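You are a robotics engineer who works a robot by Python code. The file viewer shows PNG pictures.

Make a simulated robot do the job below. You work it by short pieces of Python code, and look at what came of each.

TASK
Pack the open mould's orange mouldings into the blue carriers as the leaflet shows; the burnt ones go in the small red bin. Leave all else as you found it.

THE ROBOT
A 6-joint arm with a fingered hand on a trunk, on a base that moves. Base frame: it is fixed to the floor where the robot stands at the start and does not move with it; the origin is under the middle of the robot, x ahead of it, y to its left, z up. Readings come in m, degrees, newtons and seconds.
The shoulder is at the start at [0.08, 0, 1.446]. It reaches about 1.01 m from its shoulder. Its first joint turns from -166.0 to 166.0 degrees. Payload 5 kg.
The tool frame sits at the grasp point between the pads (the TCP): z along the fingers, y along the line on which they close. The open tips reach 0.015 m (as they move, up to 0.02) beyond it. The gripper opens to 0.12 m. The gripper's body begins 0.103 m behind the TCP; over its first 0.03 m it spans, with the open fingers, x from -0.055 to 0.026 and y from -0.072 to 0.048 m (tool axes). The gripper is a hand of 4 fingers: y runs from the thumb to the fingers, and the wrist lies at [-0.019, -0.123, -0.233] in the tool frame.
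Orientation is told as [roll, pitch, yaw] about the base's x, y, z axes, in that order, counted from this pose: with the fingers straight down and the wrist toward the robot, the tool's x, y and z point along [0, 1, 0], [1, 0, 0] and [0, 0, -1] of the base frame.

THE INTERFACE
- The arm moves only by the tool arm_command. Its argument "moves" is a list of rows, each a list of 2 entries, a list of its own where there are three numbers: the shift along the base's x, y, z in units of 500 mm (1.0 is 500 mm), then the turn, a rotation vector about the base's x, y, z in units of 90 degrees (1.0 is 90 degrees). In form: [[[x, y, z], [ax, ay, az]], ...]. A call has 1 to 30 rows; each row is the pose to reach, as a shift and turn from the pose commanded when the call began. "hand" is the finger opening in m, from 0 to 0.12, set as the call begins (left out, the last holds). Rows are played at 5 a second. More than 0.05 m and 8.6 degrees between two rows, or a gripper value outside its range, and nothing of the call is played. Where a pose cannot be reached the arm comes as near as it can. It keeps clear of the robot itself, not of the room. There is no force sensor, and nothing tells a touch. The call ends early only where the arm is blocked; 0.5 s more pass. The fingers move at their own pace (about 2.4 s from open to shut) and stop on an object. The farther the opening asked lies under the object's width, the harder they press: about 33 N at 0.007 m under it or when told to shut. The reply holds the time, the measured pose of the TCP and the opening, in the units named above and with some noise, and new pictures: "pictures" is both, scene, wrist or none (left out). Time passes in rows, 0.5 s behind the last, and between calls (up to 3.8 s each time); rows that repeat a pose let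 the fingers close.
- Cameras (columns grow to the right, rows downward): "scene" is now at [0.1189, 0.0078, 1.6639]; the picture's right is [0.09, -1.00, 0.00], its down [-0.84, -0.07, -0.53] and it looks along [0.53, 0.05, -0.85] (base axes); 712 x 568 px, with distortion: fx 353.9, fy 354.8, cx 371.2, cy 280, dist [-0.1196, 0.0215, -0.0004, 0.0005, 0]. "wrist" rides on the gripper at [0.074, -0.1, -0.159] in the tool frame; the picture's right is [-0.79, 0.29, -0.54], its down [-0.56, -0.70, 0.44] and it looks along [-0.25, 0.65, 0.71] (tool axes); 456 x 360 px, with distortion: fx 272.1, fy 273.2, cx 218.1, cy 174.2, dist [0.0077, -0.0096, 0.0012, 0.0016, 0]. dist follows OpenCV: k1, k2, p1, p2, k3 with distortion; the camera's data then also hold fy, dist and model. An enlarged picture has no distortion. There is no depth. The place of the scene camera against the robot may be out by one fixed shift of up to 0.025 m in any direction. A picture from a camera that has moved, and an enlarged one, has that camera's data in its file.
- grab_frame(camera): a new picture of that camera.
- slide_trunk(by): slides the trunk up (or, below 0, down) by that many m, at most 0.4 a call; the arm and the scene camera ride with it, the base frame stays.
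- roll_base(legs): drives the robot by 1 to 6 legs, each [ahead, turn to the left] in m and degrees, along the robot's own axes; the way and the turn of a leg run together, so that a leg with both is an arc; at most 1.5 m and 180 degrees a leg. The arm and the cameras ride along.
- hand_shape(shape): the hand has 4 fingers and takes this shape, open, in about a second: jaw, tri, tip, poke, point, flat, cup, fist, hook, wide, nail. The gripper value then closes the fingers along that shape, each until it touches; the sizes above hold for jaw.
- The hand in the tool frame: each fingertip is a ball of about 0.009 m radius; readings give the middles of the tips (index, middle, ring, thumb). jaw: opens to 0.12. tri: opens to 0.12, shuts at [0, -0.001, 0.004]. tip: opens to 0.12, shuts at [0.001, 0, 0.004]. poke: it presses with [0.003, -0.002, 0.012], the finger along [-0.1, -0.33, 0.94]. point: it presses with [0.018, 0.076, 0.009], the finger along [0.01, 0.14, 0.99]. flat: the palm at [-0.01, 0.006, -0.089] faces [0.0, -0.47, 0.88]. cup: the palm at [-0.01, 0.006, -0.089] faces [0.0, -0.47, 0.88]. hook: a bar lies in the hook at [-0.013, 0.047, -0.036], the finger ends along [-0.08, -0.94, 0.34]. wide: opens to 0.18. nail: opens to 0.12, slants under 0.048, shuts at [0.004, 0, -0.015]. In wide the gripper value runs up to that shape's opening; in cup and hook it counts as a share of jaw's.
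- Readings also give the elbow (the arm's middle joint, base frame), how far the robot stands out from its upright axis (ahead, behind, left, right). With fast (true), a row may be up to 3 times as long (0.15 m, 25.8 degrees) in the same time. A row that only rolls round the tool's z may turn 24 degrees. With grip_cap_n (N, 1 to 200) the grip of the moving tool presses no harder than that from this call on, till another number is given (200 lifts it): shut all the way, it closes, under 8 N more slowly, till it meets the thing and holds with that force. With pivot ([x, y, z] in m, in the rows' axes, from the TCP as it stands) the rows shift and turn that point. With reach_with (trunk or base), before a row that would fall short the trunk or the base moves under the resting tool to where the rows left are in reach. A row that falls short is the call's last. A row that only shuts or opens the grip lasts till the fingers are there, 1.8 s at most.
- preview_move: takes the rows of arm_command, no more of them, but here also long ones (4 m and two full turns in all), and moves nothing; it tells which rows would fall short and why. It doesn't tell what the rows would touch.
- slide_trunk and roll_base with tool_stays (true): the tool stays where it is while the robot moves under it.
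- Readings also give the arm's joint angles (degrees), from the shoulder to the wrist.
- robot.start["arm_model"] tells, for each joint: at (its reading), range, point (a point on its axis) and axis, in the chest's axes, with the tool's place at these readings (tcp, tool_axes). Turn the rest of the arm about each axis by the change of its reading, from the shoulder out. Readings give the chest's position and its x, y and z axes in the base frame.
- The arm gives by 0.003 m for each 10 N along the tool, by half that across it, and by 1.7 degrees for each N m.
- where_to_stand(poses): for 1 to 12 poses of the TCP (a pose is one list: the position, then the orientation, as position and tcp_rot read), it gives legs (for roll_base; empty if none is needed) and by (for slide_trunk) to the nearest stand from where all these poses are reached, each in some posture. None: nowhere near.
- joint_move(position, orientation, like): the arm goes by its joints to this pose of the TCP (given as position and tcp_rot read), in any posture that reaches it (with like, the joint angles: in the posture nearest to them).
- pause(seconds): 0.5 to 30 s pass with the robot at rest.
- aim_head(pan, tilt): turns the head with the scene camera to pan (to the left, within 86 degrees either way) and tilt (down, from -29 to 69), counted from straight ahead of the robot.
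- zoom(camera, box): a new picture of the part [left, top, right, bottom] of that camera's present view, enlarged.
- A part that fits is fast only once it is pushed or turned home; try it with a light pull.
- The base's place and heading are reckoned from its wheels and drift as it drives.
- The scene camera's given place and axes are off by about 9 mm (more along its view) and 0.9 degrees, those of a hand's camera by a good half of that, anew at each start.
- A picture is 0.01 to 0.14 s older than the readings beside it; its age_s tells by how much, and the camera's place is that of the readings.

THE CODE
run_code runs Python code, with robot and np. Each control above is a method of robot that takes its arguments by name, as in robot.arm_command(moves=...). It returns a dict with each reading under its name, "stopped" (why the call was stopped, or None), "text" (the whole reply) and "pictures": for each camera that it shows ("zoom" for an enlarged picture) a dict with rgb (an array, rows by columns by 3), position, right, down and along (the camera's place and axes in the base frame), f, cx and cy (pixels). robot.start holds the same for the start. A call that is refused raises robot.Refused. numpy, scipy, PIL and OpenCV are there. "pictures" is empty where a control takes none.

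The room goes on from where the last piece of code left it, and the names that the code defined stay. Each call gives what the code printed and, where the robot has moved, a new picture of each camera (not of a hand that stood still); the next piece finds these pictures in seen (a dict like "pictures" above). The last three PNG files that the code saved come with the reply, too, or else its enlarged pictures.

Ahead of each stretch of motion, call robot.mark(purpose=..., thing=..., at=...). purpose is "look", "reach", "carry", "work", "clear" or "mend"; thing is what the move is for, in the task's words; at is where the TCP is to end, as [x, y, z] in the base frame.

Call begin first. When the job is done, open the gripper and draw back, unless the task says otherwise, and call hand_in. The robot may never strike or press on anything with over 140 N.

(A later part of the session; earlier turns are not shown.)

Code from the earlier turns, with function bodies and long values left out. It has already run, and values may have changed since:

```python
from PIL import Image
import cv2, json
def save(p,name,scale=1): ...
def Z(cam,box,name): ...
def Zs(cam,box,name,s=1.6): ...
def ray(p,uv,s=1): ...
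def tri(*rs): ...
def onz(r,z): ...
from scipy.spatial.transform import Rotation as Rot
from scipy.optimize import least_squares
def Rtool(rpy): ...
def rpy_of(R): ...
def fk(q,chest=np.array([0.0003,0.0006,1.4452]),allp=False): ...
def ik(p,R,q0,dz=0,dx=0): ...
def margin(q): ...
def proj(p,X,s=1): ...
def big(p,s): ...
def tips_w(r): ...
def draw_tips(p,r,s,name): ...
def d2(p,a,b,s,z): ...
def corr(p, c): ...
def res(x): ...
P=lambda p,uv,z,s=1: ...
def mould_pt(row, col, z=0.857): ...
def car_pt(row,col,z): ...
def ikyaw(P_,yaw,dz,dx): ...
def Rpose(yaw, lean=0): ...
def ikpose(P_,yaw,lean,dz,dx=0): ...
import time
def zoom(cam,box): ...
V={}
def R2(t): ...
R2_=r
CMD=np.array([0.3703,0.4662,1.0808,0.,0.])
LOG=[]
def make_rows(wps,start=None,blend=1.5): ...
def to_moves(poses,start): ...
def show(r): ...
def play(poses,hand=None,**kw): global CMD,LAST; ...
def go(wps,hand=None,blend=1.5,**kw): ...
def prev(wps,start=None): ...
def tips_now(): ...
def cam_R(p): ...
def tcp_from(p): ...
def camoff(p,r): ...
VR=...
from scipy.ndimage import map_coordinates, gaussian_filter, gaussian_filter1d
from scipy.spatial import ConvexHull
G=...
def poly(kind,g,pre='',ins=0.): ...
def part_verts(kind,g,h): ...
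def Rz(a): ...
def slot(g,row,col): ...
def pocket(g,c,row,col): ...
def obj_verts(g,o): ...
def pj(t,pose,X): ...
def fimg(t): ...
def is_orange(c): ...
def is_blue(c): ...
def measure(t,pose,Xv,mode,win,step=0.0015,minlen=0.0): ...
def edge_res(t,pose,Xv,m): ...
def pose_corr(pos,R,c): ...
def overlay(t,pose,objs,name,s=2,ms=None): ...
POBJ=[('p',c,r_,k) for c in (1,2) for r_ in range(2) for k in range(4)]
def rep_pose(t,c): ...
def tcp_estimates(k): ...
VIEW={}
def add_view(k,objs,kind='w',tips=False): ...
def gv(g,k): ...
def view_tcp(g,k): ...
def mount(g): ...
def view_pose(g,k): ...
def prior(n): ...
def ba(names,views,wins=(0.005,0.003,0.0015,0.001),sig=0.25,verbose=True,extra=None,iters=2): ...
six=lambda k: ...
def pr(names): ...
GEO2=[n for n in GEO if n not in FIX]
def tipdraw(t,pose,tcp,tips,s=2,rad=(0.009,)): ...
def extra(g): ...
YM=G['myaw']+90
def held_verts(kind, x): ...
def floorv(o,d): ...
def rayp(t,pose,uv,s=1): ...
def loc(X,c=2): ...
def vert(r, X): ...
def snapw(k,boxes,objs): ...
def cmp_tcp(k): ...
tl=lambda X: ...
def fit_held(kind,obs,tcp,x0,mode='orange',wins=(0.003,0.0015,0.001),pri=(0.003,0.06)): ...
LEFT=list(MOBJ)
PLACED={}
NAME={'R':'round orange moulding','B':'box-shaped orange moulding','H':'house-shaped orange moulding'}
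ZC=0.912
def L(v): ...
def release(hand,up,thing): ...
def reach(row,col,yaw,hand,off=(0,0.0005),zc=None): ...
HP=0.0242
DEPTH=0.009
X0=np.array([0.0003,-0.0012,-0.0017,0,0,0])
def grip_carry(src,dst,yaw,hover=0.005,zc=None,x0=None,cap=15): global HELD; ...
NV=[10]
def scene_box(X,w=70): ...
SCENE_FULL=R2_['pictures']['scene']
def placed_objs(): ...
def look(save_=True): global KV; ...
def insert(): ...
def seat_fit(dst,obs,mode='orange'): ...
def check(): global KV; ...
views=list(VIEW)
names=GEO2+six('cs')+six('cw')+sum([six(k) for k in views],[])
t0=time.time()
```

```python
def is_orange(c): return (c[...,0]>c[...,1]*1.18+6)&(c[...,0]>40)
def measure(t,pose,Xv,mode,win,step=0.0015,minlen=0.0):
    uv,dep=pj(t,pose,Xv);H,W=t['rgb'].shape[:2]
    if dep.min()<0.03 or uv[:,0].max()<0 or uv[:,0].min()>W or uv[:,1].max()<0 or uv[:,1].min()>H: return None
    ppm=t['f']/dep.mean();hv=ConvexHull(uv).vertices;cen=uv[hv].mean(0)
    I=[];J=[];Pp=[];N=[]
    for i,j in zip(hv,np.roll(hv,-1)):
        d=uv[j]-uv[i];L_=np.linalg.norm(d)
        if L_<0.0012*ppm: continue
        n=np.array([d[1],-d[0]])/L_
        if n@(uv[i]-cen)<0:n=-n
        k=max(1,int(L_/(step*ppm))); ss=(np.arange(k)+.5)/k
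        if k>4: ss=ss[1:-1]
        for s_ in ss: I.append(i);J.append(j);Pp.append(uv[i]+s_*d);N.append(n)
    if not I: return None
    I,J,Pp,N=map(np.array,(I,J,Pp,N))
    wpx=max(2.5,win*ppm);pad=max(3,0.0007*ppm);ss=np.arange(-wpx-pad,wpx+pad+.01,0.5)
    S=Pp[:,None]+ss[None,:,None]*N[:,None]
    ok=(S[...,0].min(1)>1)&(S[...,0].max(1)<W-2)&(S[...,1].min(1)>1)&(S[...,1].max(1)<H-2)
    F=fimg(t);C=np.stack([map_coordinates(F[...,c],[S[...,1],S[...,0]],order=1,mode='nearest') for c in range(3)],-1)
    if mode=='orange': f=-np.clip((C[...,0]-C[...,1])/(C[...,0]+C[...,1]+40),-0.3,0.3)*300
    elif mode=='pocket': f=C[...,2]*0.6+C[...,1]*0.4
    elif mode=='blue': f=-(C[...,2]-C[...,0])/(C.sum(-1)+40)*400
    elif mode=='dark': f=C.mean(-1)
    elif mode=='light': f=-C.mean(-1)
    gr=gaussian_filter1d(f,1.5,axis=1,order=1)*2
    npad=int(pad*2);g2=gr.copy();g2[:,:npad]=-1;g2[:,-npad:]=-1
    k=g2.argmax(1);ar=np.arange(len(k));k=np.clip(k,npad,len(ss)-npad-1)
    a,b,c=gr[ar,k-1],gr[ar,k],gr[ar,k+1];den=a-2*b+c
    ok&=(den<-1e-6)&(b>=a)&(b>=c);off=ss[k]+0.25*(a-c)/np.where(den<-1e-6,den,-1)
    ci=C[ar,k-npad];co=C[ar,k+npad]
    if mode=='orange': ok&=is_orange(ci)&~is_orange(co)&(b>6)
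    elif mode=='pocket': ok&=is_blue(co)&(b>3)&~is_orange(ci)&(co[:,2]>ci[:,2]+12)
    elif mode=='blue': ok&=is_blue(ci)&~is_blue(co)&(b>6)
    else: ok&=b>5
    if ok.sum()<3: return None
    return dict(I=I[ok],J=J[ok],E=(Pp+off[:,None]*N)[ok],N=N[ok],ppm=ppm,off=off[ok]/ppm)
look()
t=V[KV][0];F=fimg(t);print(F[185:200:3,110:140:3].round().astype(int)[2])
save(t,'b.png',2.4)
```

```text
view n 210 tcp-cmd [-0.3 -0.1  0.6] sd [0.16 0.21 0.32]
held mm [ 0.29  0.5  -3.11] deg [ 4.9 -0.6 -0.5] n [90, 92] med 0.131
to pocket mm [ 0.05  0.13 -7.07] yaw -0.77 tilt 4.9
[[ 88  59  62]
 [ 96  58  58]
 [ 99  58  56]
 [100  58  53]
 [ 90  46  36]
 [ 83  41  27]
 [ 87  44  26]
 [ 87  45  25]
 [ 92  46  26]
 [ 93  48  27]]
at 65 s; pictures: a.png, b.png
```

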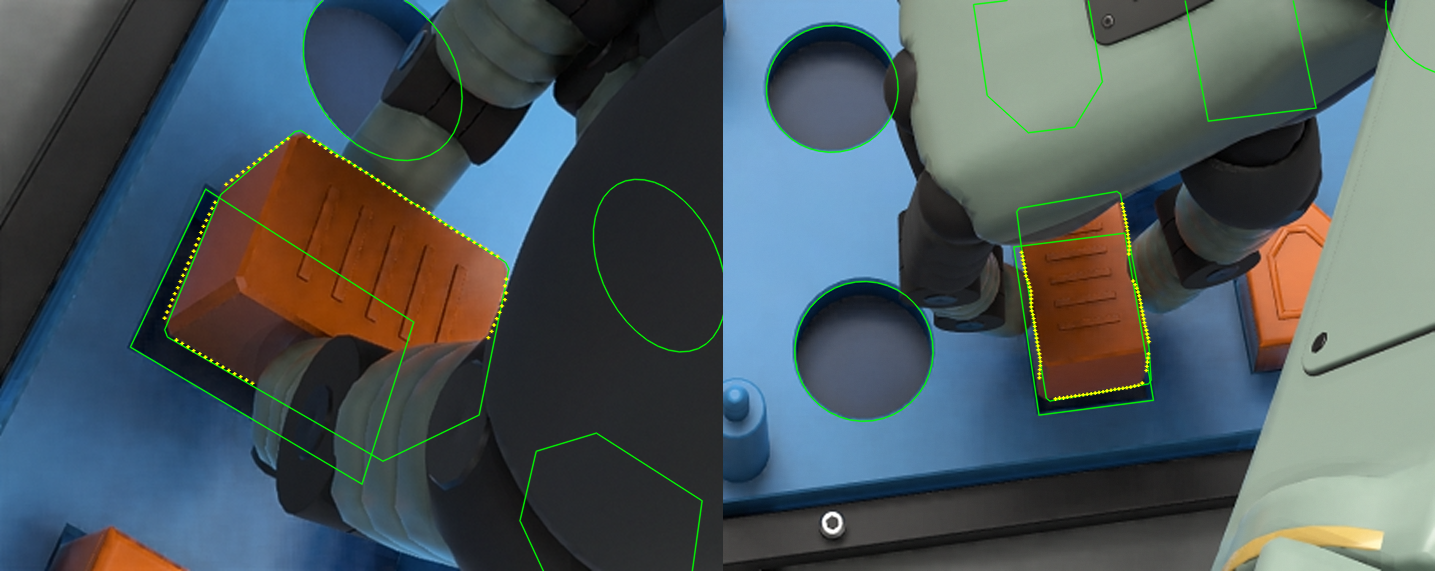

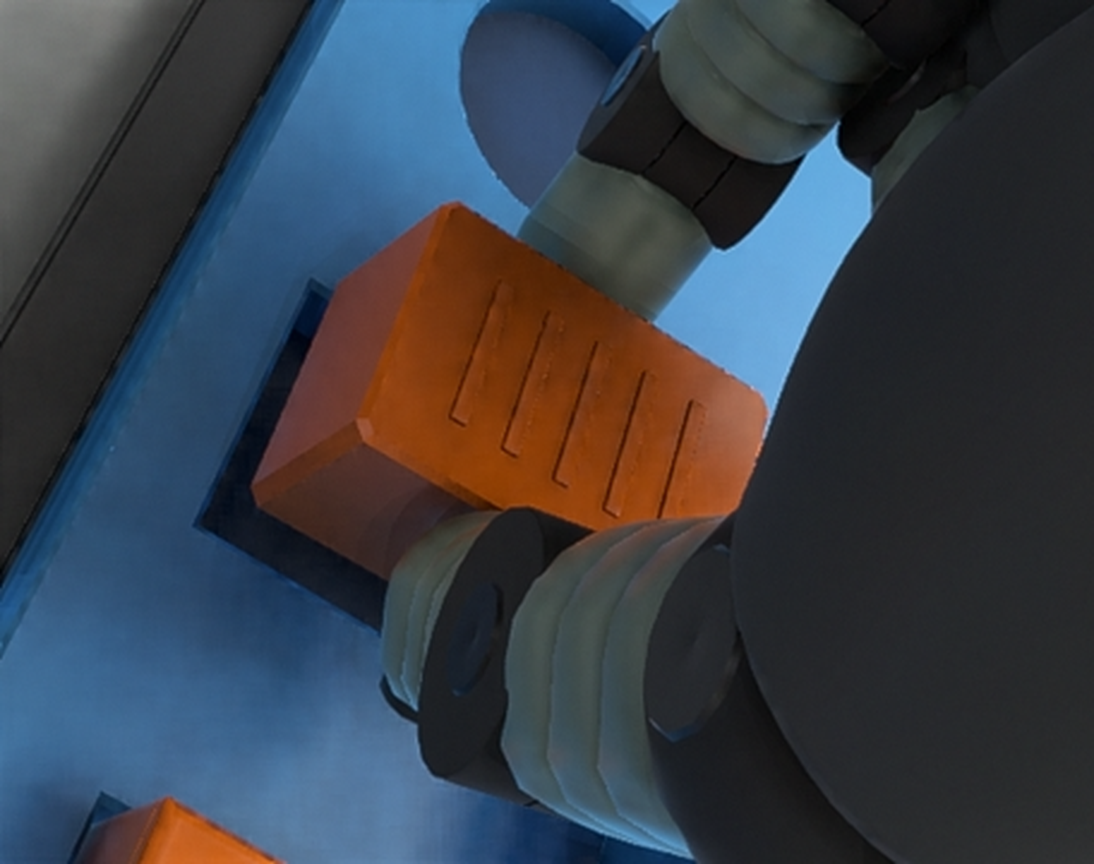

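```python
def only_blue_bg(t,m):
    if not m: return None
    Q=m['E']+m['N']*max(3,0.0009*m['ppm']);F=fimg(t)
    c=np.stack([map_coordinates(F[...,i],[Q[:,1],Q[:,0]],order=1,mode='nearest') for i in range(3)],-1)
    ok=(c[:,2]>c[:,0]*1.25+4)&(c[:,2]>c[:,1]+3)
    if ok.sum()<3: return None
    return {k:(v[ok] if k!='ppm' else v) for k,v in m.items()}
def fit_held(kind,obs,tcp,x0,mode='orange',wins=(0.003,0.0015,0.001),pri=(0.002,0.04),wts=(1,0.6)):
    x=np.array(x0,float)
    W=lambda x: tcp[0]+held_verts(kind,x)@tcp[1].T
    for win in wins:
        ms=[measure(t,ps_,W(x),mode,win,step=0.001) for t,ps_ in obs]
        ms=[m if i==0 else only_blue_bg(obs[i][0],m) for i,m in enumerate(ms)]
        def f(x):
            e=np.concatenate([w*edge_res(t,ps_,W(x),m) for (t,ps_),m,w in zip(obs,ms,wts) if m])
            return np.r_[e,(x[:3]-x0[:3])/pri[0]*0.3,(x[3:]-x0[3:])/pri[1]*0.3]
        s=least_squares(f,x,loss='cauchy',f_scale=max(0.2,win*150),x_scale=[1e-3]*3+[.03]*3);x=s.x
    print('held mm',(x[:3]*1000).round(2),'deg',np.degrees(x[3:]).round(1),'n',[len(m['E']) if m else 0 for m in ms],'med',np.median(np.abs(s.fun[:-6])).round(3))
    return x,W(x),ms
x,Wv,ms=fit_held('B',[(V[KV][0],view_pose(G,KV))],view_tcp(G,KV),HELD['x'])
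overlay(V[KV][0],view_pose(G,KV),[Wv],'b.png',2,ms)
look()
```

```text
held mm [ 0.6  -0.72 -3.36] deg [-0.1  0.3 -1.3] n [90] med 0.069
view n 205 tcp-cmd [-0.3 -0.1  0.6] sd [0.16 0.22 0.32]
held mm [ 0.44  0.41 -3.1 ] deg [ 4.2  0.3 -0.5] n [90, 65] med 0.13
to pocket mm [ 0.55  0.1  -7.04] yaw -0.68 tilt 4.3
at 65 s; pictures: b.png, a.png
```

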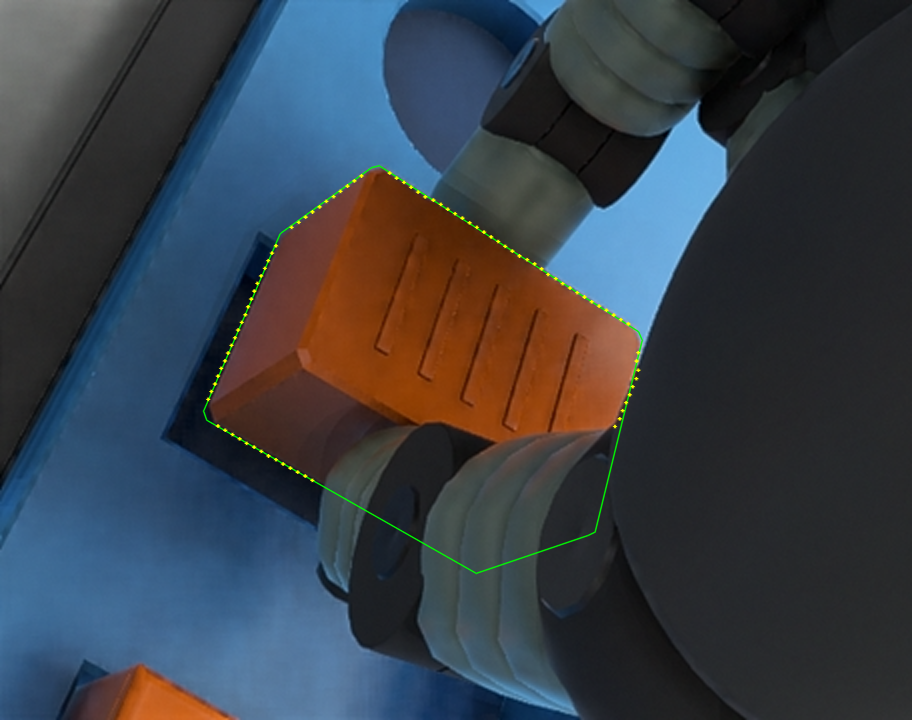

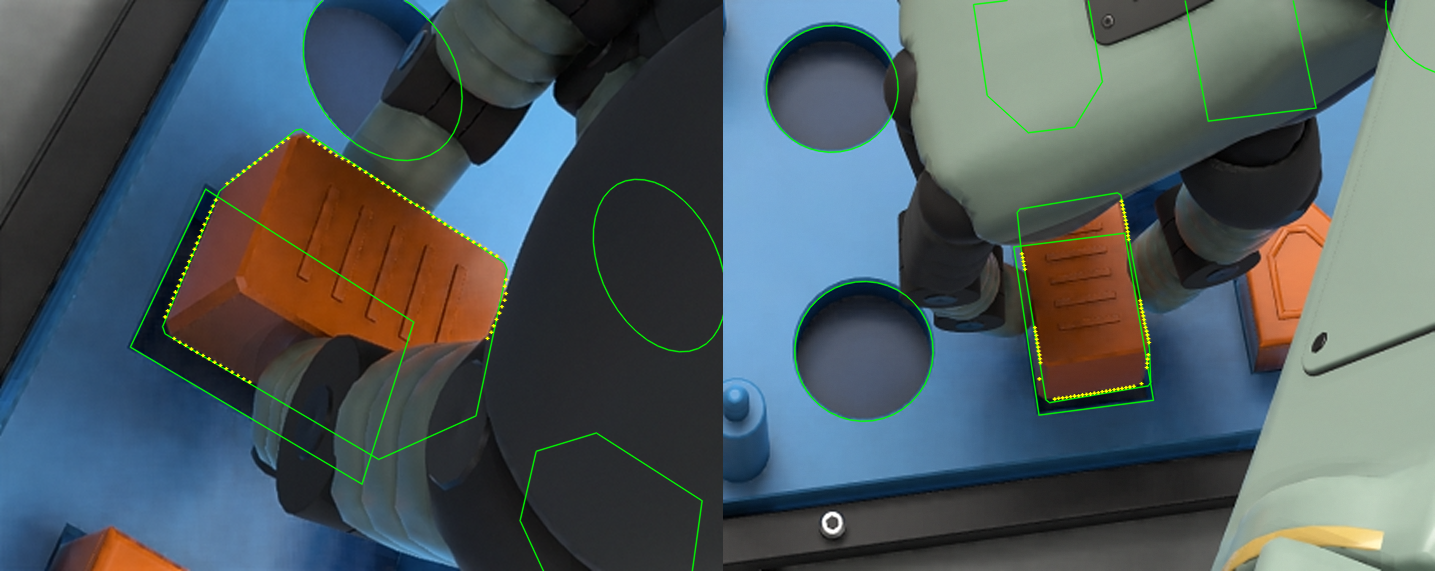

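```python
fit_held.__defaults__=('orange',(0.003,0.0015,0.001),(0.002,0.02),(1,0.35))
look()
insert()
release(0.032,0.045,NAME['B'])
x=check()
assert abs(x[2])<0.002
Y0=G['myaw']
reach(0,5,Y0,0.040)
grip_carry((0,5),(1,0,3),G['c1yaw'])
look()
```

```text
view n 212 tcp-cmd [-0.3 -0.1  0.6] sd [0.16 0.21 0.32]
held mm [ 0.58  0.25 -2.88] deg [ 3.  -0.3 -0.4] n [90, 68] med 0.12
to pocket mm [ 0.55 -0.23 -6.79] yaw -0.66 tilt 3.0
down -13.5 bottom ends -6.7 mm from the rim
t 66.2 pos [0.4922, -0.0214, 0.8298] rot [0.0, 0.0, 99.8] err mm [-0.6  1.4  2. ] w 0.0225 tips [0.0011, 0.0203, 0.0048] [0.0008, -0.0212, 0.0035] q [17.2, 15.5, 0.0, 64.1, 32.6, -97.2, -118.0] chest [-0.0009, 0.0006, 1.5446] 
t 68.5 pos [0.4925, -0.0244, 0.8731] rot [-0.1, 0.1, 99.8] err mm [-0.3 -1.6  0.3] w 0.0348 tips [0.0003, 0.0269, 0.0047] [0.0002, -0.0269, 0.0041] q [17.2, 13.9, 0.0, 73.9, 33.4, -104.0, -113.5] chest [0.0003, 0.0003, 1.5443] 
seated (1, 0, 1) B mm [-3.7 -0.2 11.1] deg [-20.6 -19.8  -4.2] [65, 46]
Traceback (most recent call last):
  File "code40", line 7, in <module>
    assert abs(x[2])<0.002
           ^^^^^^^^^^^^^^^
AssertionError
at 69 s; pictures: scene, wrist, a.png, b.png
```

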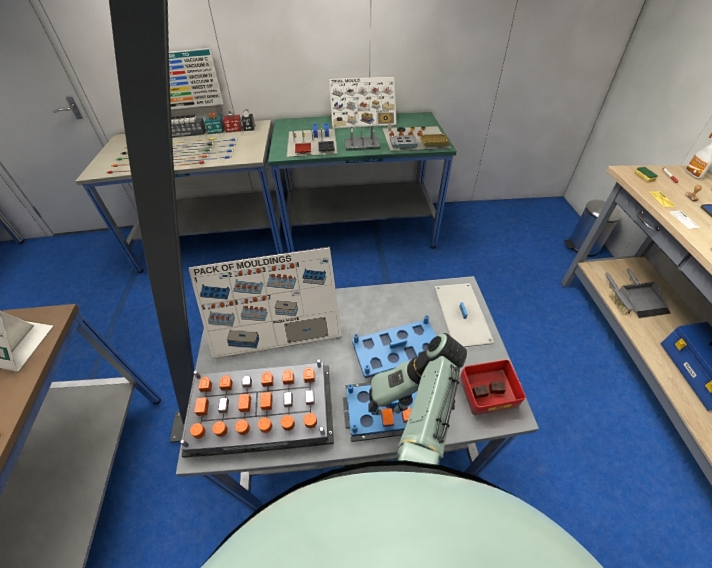

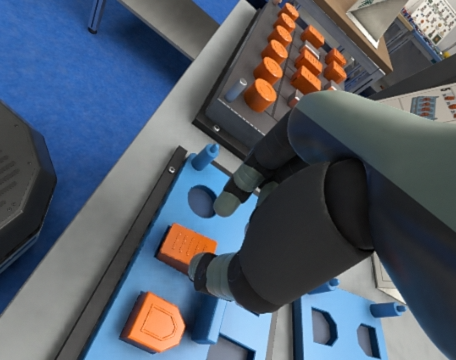

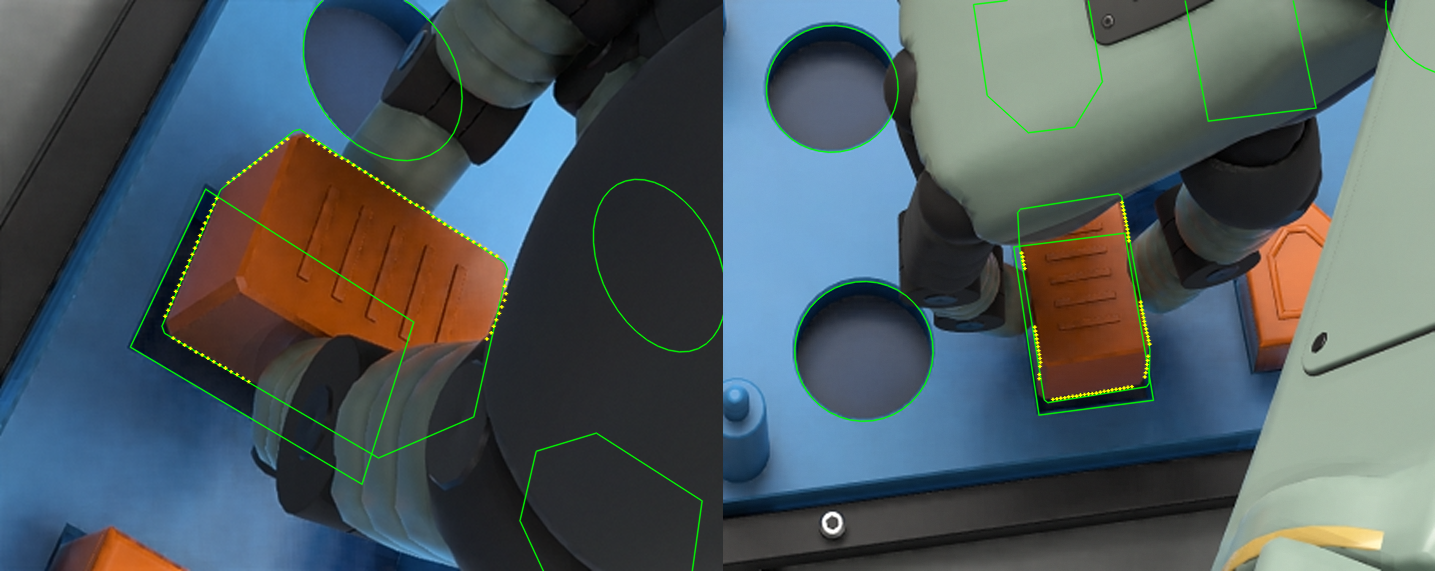

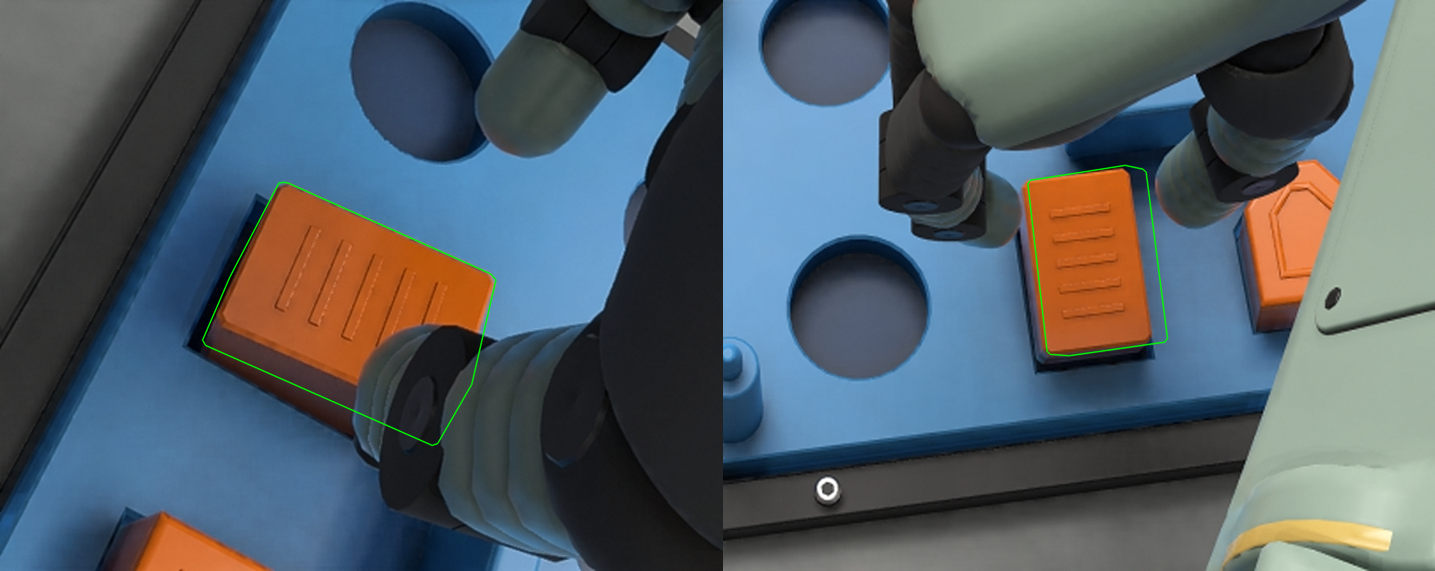

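```python
tw_=zoom('wrist',[140,205,235,280]);ts_=zoom('scene',scene_box(pocket(G,1,0,1)[1]+[0,0,0.01],44))
save(tw_,'a.png',2.4);save(ts_,'b.png',1.6)
for c_,r_ in LOG[-3:]: print(c_,r_['position'],r_['tcp_rot'],fk(r_['joint angles'],np.array([0.0003,0.0003,1.5435]))[0]-c_[:3])
```

```text
[  0.4922  -0.0226   0.8413 100.5981   0.    ] [0.4915, -0.0235, 0.8416] [0.1, 0.2, 100.9] [0.0004 0.0001 0.0005]
[ 0.4928 -0.0228  0.8278 99.9343  0.    ] [0.4922, -0.0214, 0.8298] [0.0, 0.0, 99.8] [-0.0007  0.0004  0.0013]
[ 0.4928 -0.0228  0.8728 99.9343  0.    ] [0.4925, -0.0244, 0.8731] [-0.1, 0.1, 99.8] [-0.0002  0.0001 -0.0001]
at 69 s; pictures: a.png, b.png
```

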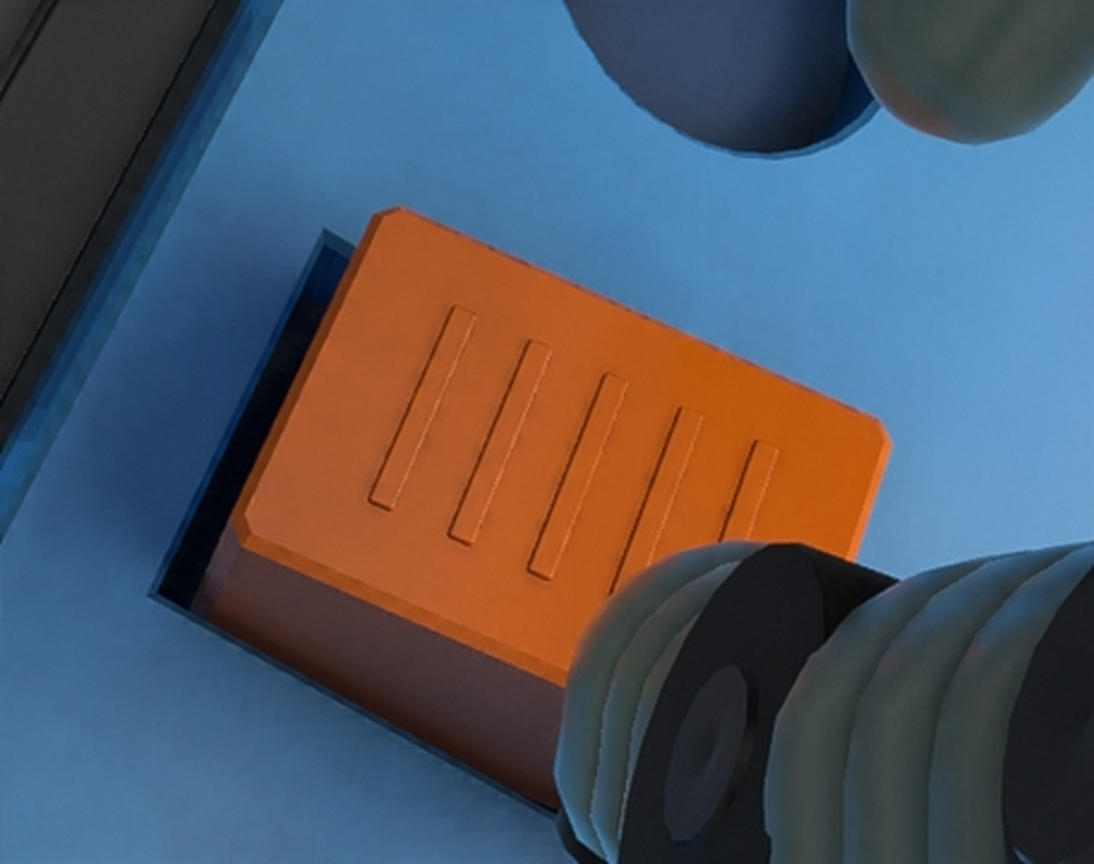

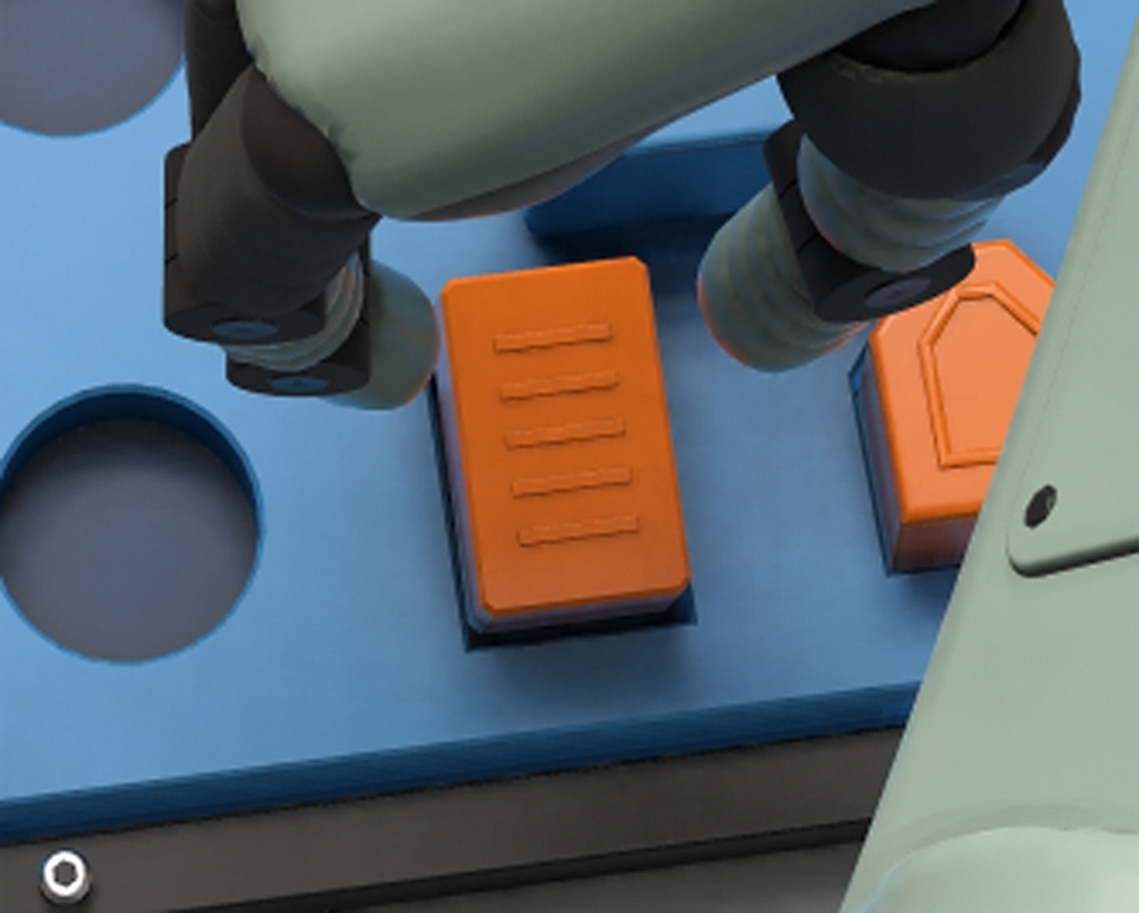

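```python
WP=view_pose(G,KV);SP=view_pose(G,'s1');k,c,pyaw=pocket(G,1,0,1)
lp=lambda X:((X-c)@Rz(pyaw)*1000).round(2)
for n,a,b in [('rib1 L',(464,310),(518,538)),('rib1 R',(383,508),(638,522)),('rib2 L',(538,343),(512,488)),('rib2 R',(463,542),(631,474)),('rib3 L',(617,376),(506,440)),('rib3 R',(542,578),(624,426)),('rib4 L',(690,410),(500,391)),('rib5 L',(766,444),(494,343)),('far L corner',(886,428),(443,285)),('near L corner',(388,208),(484,612)),('near R corner',(238,535),(686,590))]:
    X,e=tri(rayp(tw_,WP,a,2.4),rayp(ts_,SP,b,1.6));print(n,lp(X),round(e[0]*1000,2))
for n,a,b in [('pocket near L',(323,228),(466,651)),('pocket near R',(148,596),(696,623))]:
    X,e=tri(rayp(tw_,WP,a,2.4),rayp(ts_,SP,b,1.6));print(n,lp(X),round(e[0]*1000,2),lp(onz(rayp(tw_,WP,a,2.4),c[2])),lp(onz(rayp(ts_,SP,b,1.6),c[2])))
print('inner',lp(onz(rayp(tw_,WP,(329,245),2.4),c[2]-0.0007)),lp(onz(rayp(tw_,WP,(158,592),2.4),c[2]-0.0007)))
print((view_tcp(G,KV)[0]-CMD[:3])*1000)
```

```text
rib1 L [-12.92   7.84  16.16] 0.0
rib1 R [-12.69  -8.13  16.14] 0.13
rib2 L [-7.16  7.77 17.84] 0.14
rib2 R [-6.93 -8.09 17.73] 0.17
rib3 L [-1.37  7.76 19.67] 0.0
rib3 R [-1.05 -8.08 19.06] 0.2
rib4 L [ 4.44  7.68 21.12] 0.12
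rib5 L [10.28  7.64 22.7 ] 0.09
far L corner [18.5  13.28 23.72] 0.02
near L corner [-20.51  13.44  12.82] 0.09
near R corner [-20.5  -13.3   12.26] 0.4
pocket near L [-21.24  15.44   1.15] 0.11 [-21.08  15.99   0.  ] [-20.72  15.35   0.  ]
pocket near R [-21.05 -15.38   0.34] 0.02 [-20.95 -15.25   0.  ] [-20.95 -15.42   0.  ]
inner [-19.9   15.38  -0.7 ] [-20.25 -14.4   -0.7 ]
[-0.5835 -0.4562  0.0169]
at 69 s; pictures: none, as the robot has not moved
```

```python
tn=zoom('scene',[342,362,452,450]);to=V['s1'][2]
def shift(a,b,box):
    x0,y0,x1,y1=box
    A=cv2.cvtColor(np.asarray(a['rgb']).astype('uint8'),cv2.COLOR_RGB2GRAY)[y0:y1,x0:x1].astype('float32');B=cv2.cvtColor(np.asarray(b['rgb']).astype('uint8'),cv2.COLOR_RGB2GRAY)[y0:y1,x0:x1].astype('float32')
    w=np.eye(2,3,dtype='float32');cc,w=cv2.findTransformECC(A,B,w,cv2.MOTION_TRANSLATION,(3,100,1e-6));return w[:,2].round(2),round(cc,3)
print(tn['f'],to['f'],tn['cx'],to['cx'])
for n,bx in [('nest screw NL',(126,460,166,500)),('nest screw L',(20,295,50,335)),('nest screw FL',(92,130,126,155)),('post NL',(66,385,116,460)),('pocket NL',(115,335,200,425)),('post FL',(45,138,88,205)),('c2 post',(145,12,190,82))]:
    print(n,shift(to,tn,bx))
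Image.fromarray(np.hstack([to['rgb'],tn['rgb']]).astype('uint8')).save('a.png')
t=V['w5'][0];im=overlay(t,view_pose(G,'w5'),[obj_verts(G,o) for o in POBJ],None,4)
Image.fromarray(im[780:1440,350:1150]).save('b.png')
t=V['s1'][2];im=overlay(t,view_pose(G,'s1'),[obj_verts(G,o) for o in POBJ],None,5)
Image.fromarray(im[1450:2130,1200:2400]).save('c.png')
```

```text
2166.1 2166.1 192.2 192.2
nest screw NL (array([-0.33, -0.13], dtype=float32), 0.986)
nest screw L (array([-0.3 , -0.03], dtype=float32), 0.98)
nest screw FL (array([-0.4 , -0.25], dtype=float32), 0.877)
post NL (array([-0.51, -3.28], dtype=float32), 0.989)
pocket NL (array([-0.37, -2.86], dtype=float32), 0.985)
post FL (array([-0.19, -2.57], dtype=float32), 0.984)
c2 post (array([-0.3 ,  0.03], dtype=float32), 0.988)
at 69 s; pictures: a.png, b.png, c.png
```

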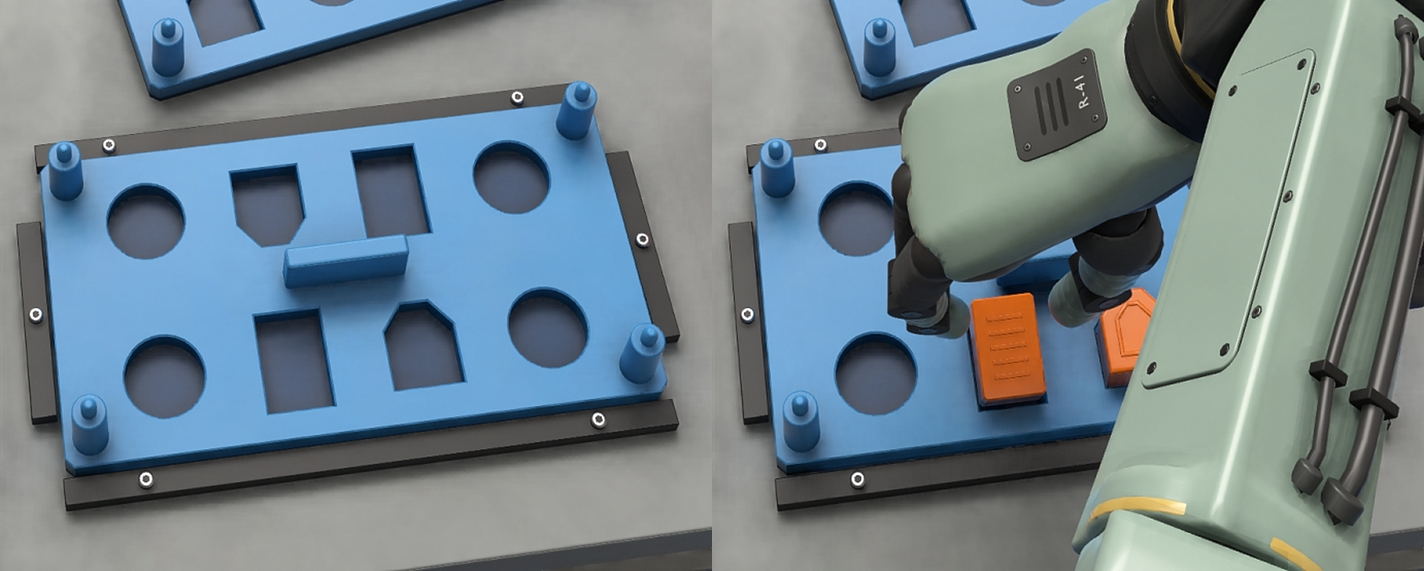

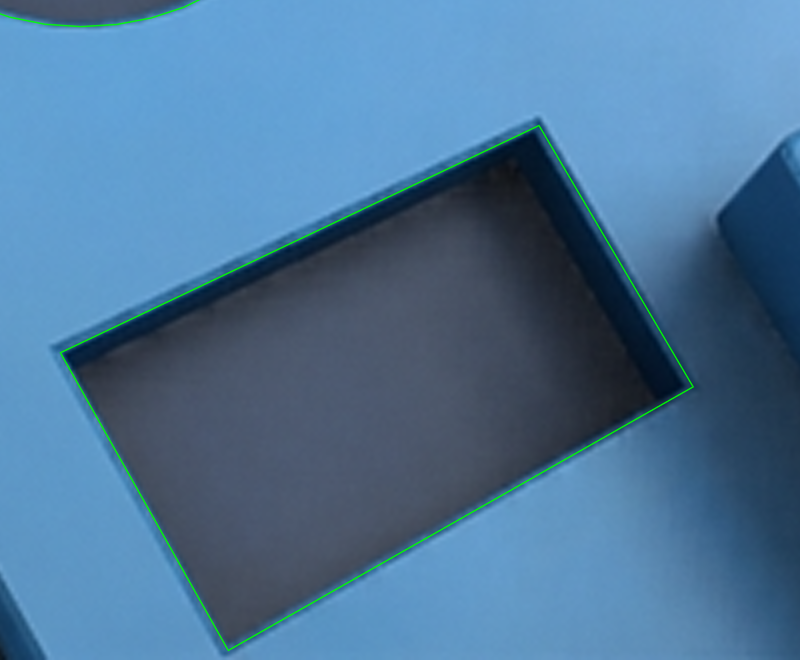

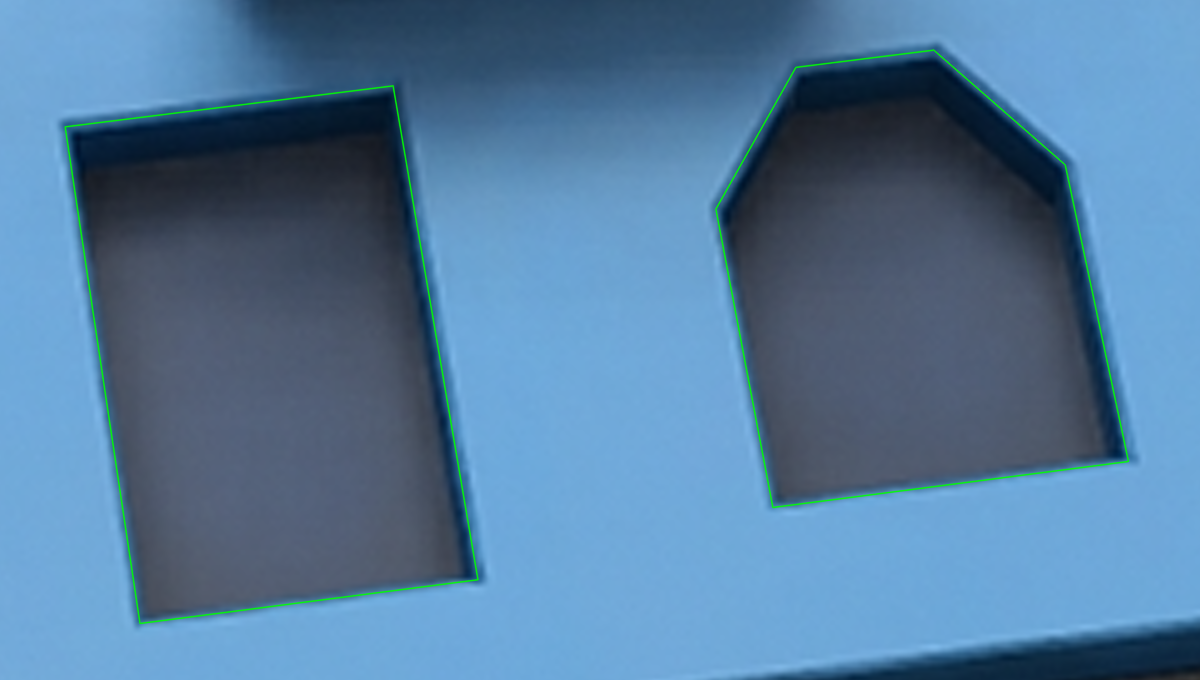

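```python
print([k for k in VIEW])
kh=[k for k in VIEW if k[0]=='w'][-2];th=V[kh][0];ch=VR[kh][1]
tsh=zoom('scene',scene_box(ch[:3],64))
WPh=view_pose(G,kh);tch=view_tcp(G,kh)
for n,a,b in [('rib1 L',(503,283),(1058,326.5)),('rib1 R',(459,423),(1119,317.5)),('rib2 L',(552,313),(1055,303.5)),('rib2 R',(510,453),(1115,294.5)),('rib3 L',(602,344),(1051,280.5)),('rib3 R',(561,484),(1111,271.5)),('rib4 L',(650,373),(1046,256.5)),('rib4 R',(612,513),(1107,248.5))]:
    X,e=tri(rayp(th,WPh,a,2.4),rayp(tsh,SP,(b[0]-723,b[1])));print(n,lp(X),((X-tch[0])@tch[1]*1000).round(2),round(e[0]*1000,2))
print(HELD['xm'],lp(HELD['top']),lp(HELD['bot']))
# look at the same picture with the held model's inner edges drawn
im=big(th,3);Wv=tch[0]+held_verts('B',HELD['xm'])@tch[1].T;uv=(pj(th,WPh,Wv)[0]+.5)*3-.5
for s_ in (slice(0,8),slice(16,24)): cv2.polylines(im,[np.round(uv[s_]*8).astype(np.int32)],True,(0,255,0),1,cv2.LINE_AA,3)
Image.fromarray(im[200:850,200:1050]).save('a.png')
```

```text
['w0', 'w1', 'w2', 'w3', 's0', 's1', 'w4', 'w5', 'w6', 'w7', 'w8', 'w10', 'w11', 'w12', 'w13', 'w14', 'w15', 'w16']
rib1 L [-11.9    9.47  29.49] [11.87  8.33 -1.41] 0.5
rib1 R [-11.21  -6.37  29.49] [11.23 -7.52 -1.39] 0.14
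rib2 L [-6.12  9.38 29.93] [ 6.09  8.21 -1.85] 0.45
rib2 R [-5.38 -6.31 29.71] [ 5.4  -7.48 -1.63] 0.16
rib3 L [-0.05  9.49 30.  ] [ 0.01  8.3  -1.93] 0.32
rib3 R [ 0.59 -6.26 29.81] [-0.56 -7.45 -1.74] 0.13
rib4 L [ 6.18  9.82 29.9 ] [-6.22  8.61 -1.84] 0.42
rib4 R [ 6.47 -6.18 30.18] [-6.45 -7.39 -2.11] 0.13
[ 0.0006  0.0003 -0.0029  0.0519 -0.0046 -0.0077] [-0.58  1.44 30.95] [-0.49  0.17  6.79]
at 69 s; pictures: a.png
```

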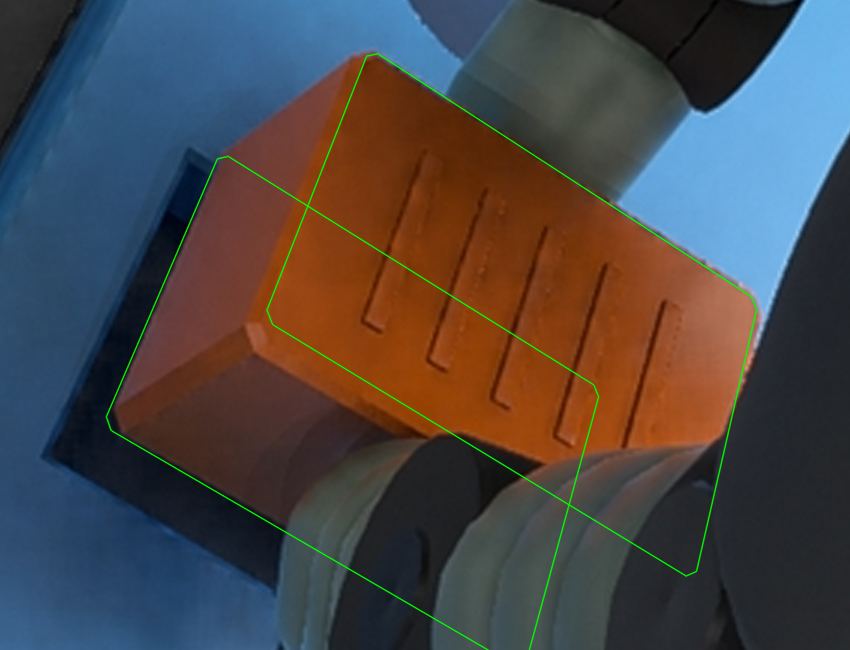

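```python
save(zoom('wrist',[110,285,205,360]),'a.png',2.4)
save(V['w7'][1],'b.png',2.4)
save(V['w10'][0],'c.png',2.6)
```

```text
at 69 s; pictures: a.png, b.png, c.png
```

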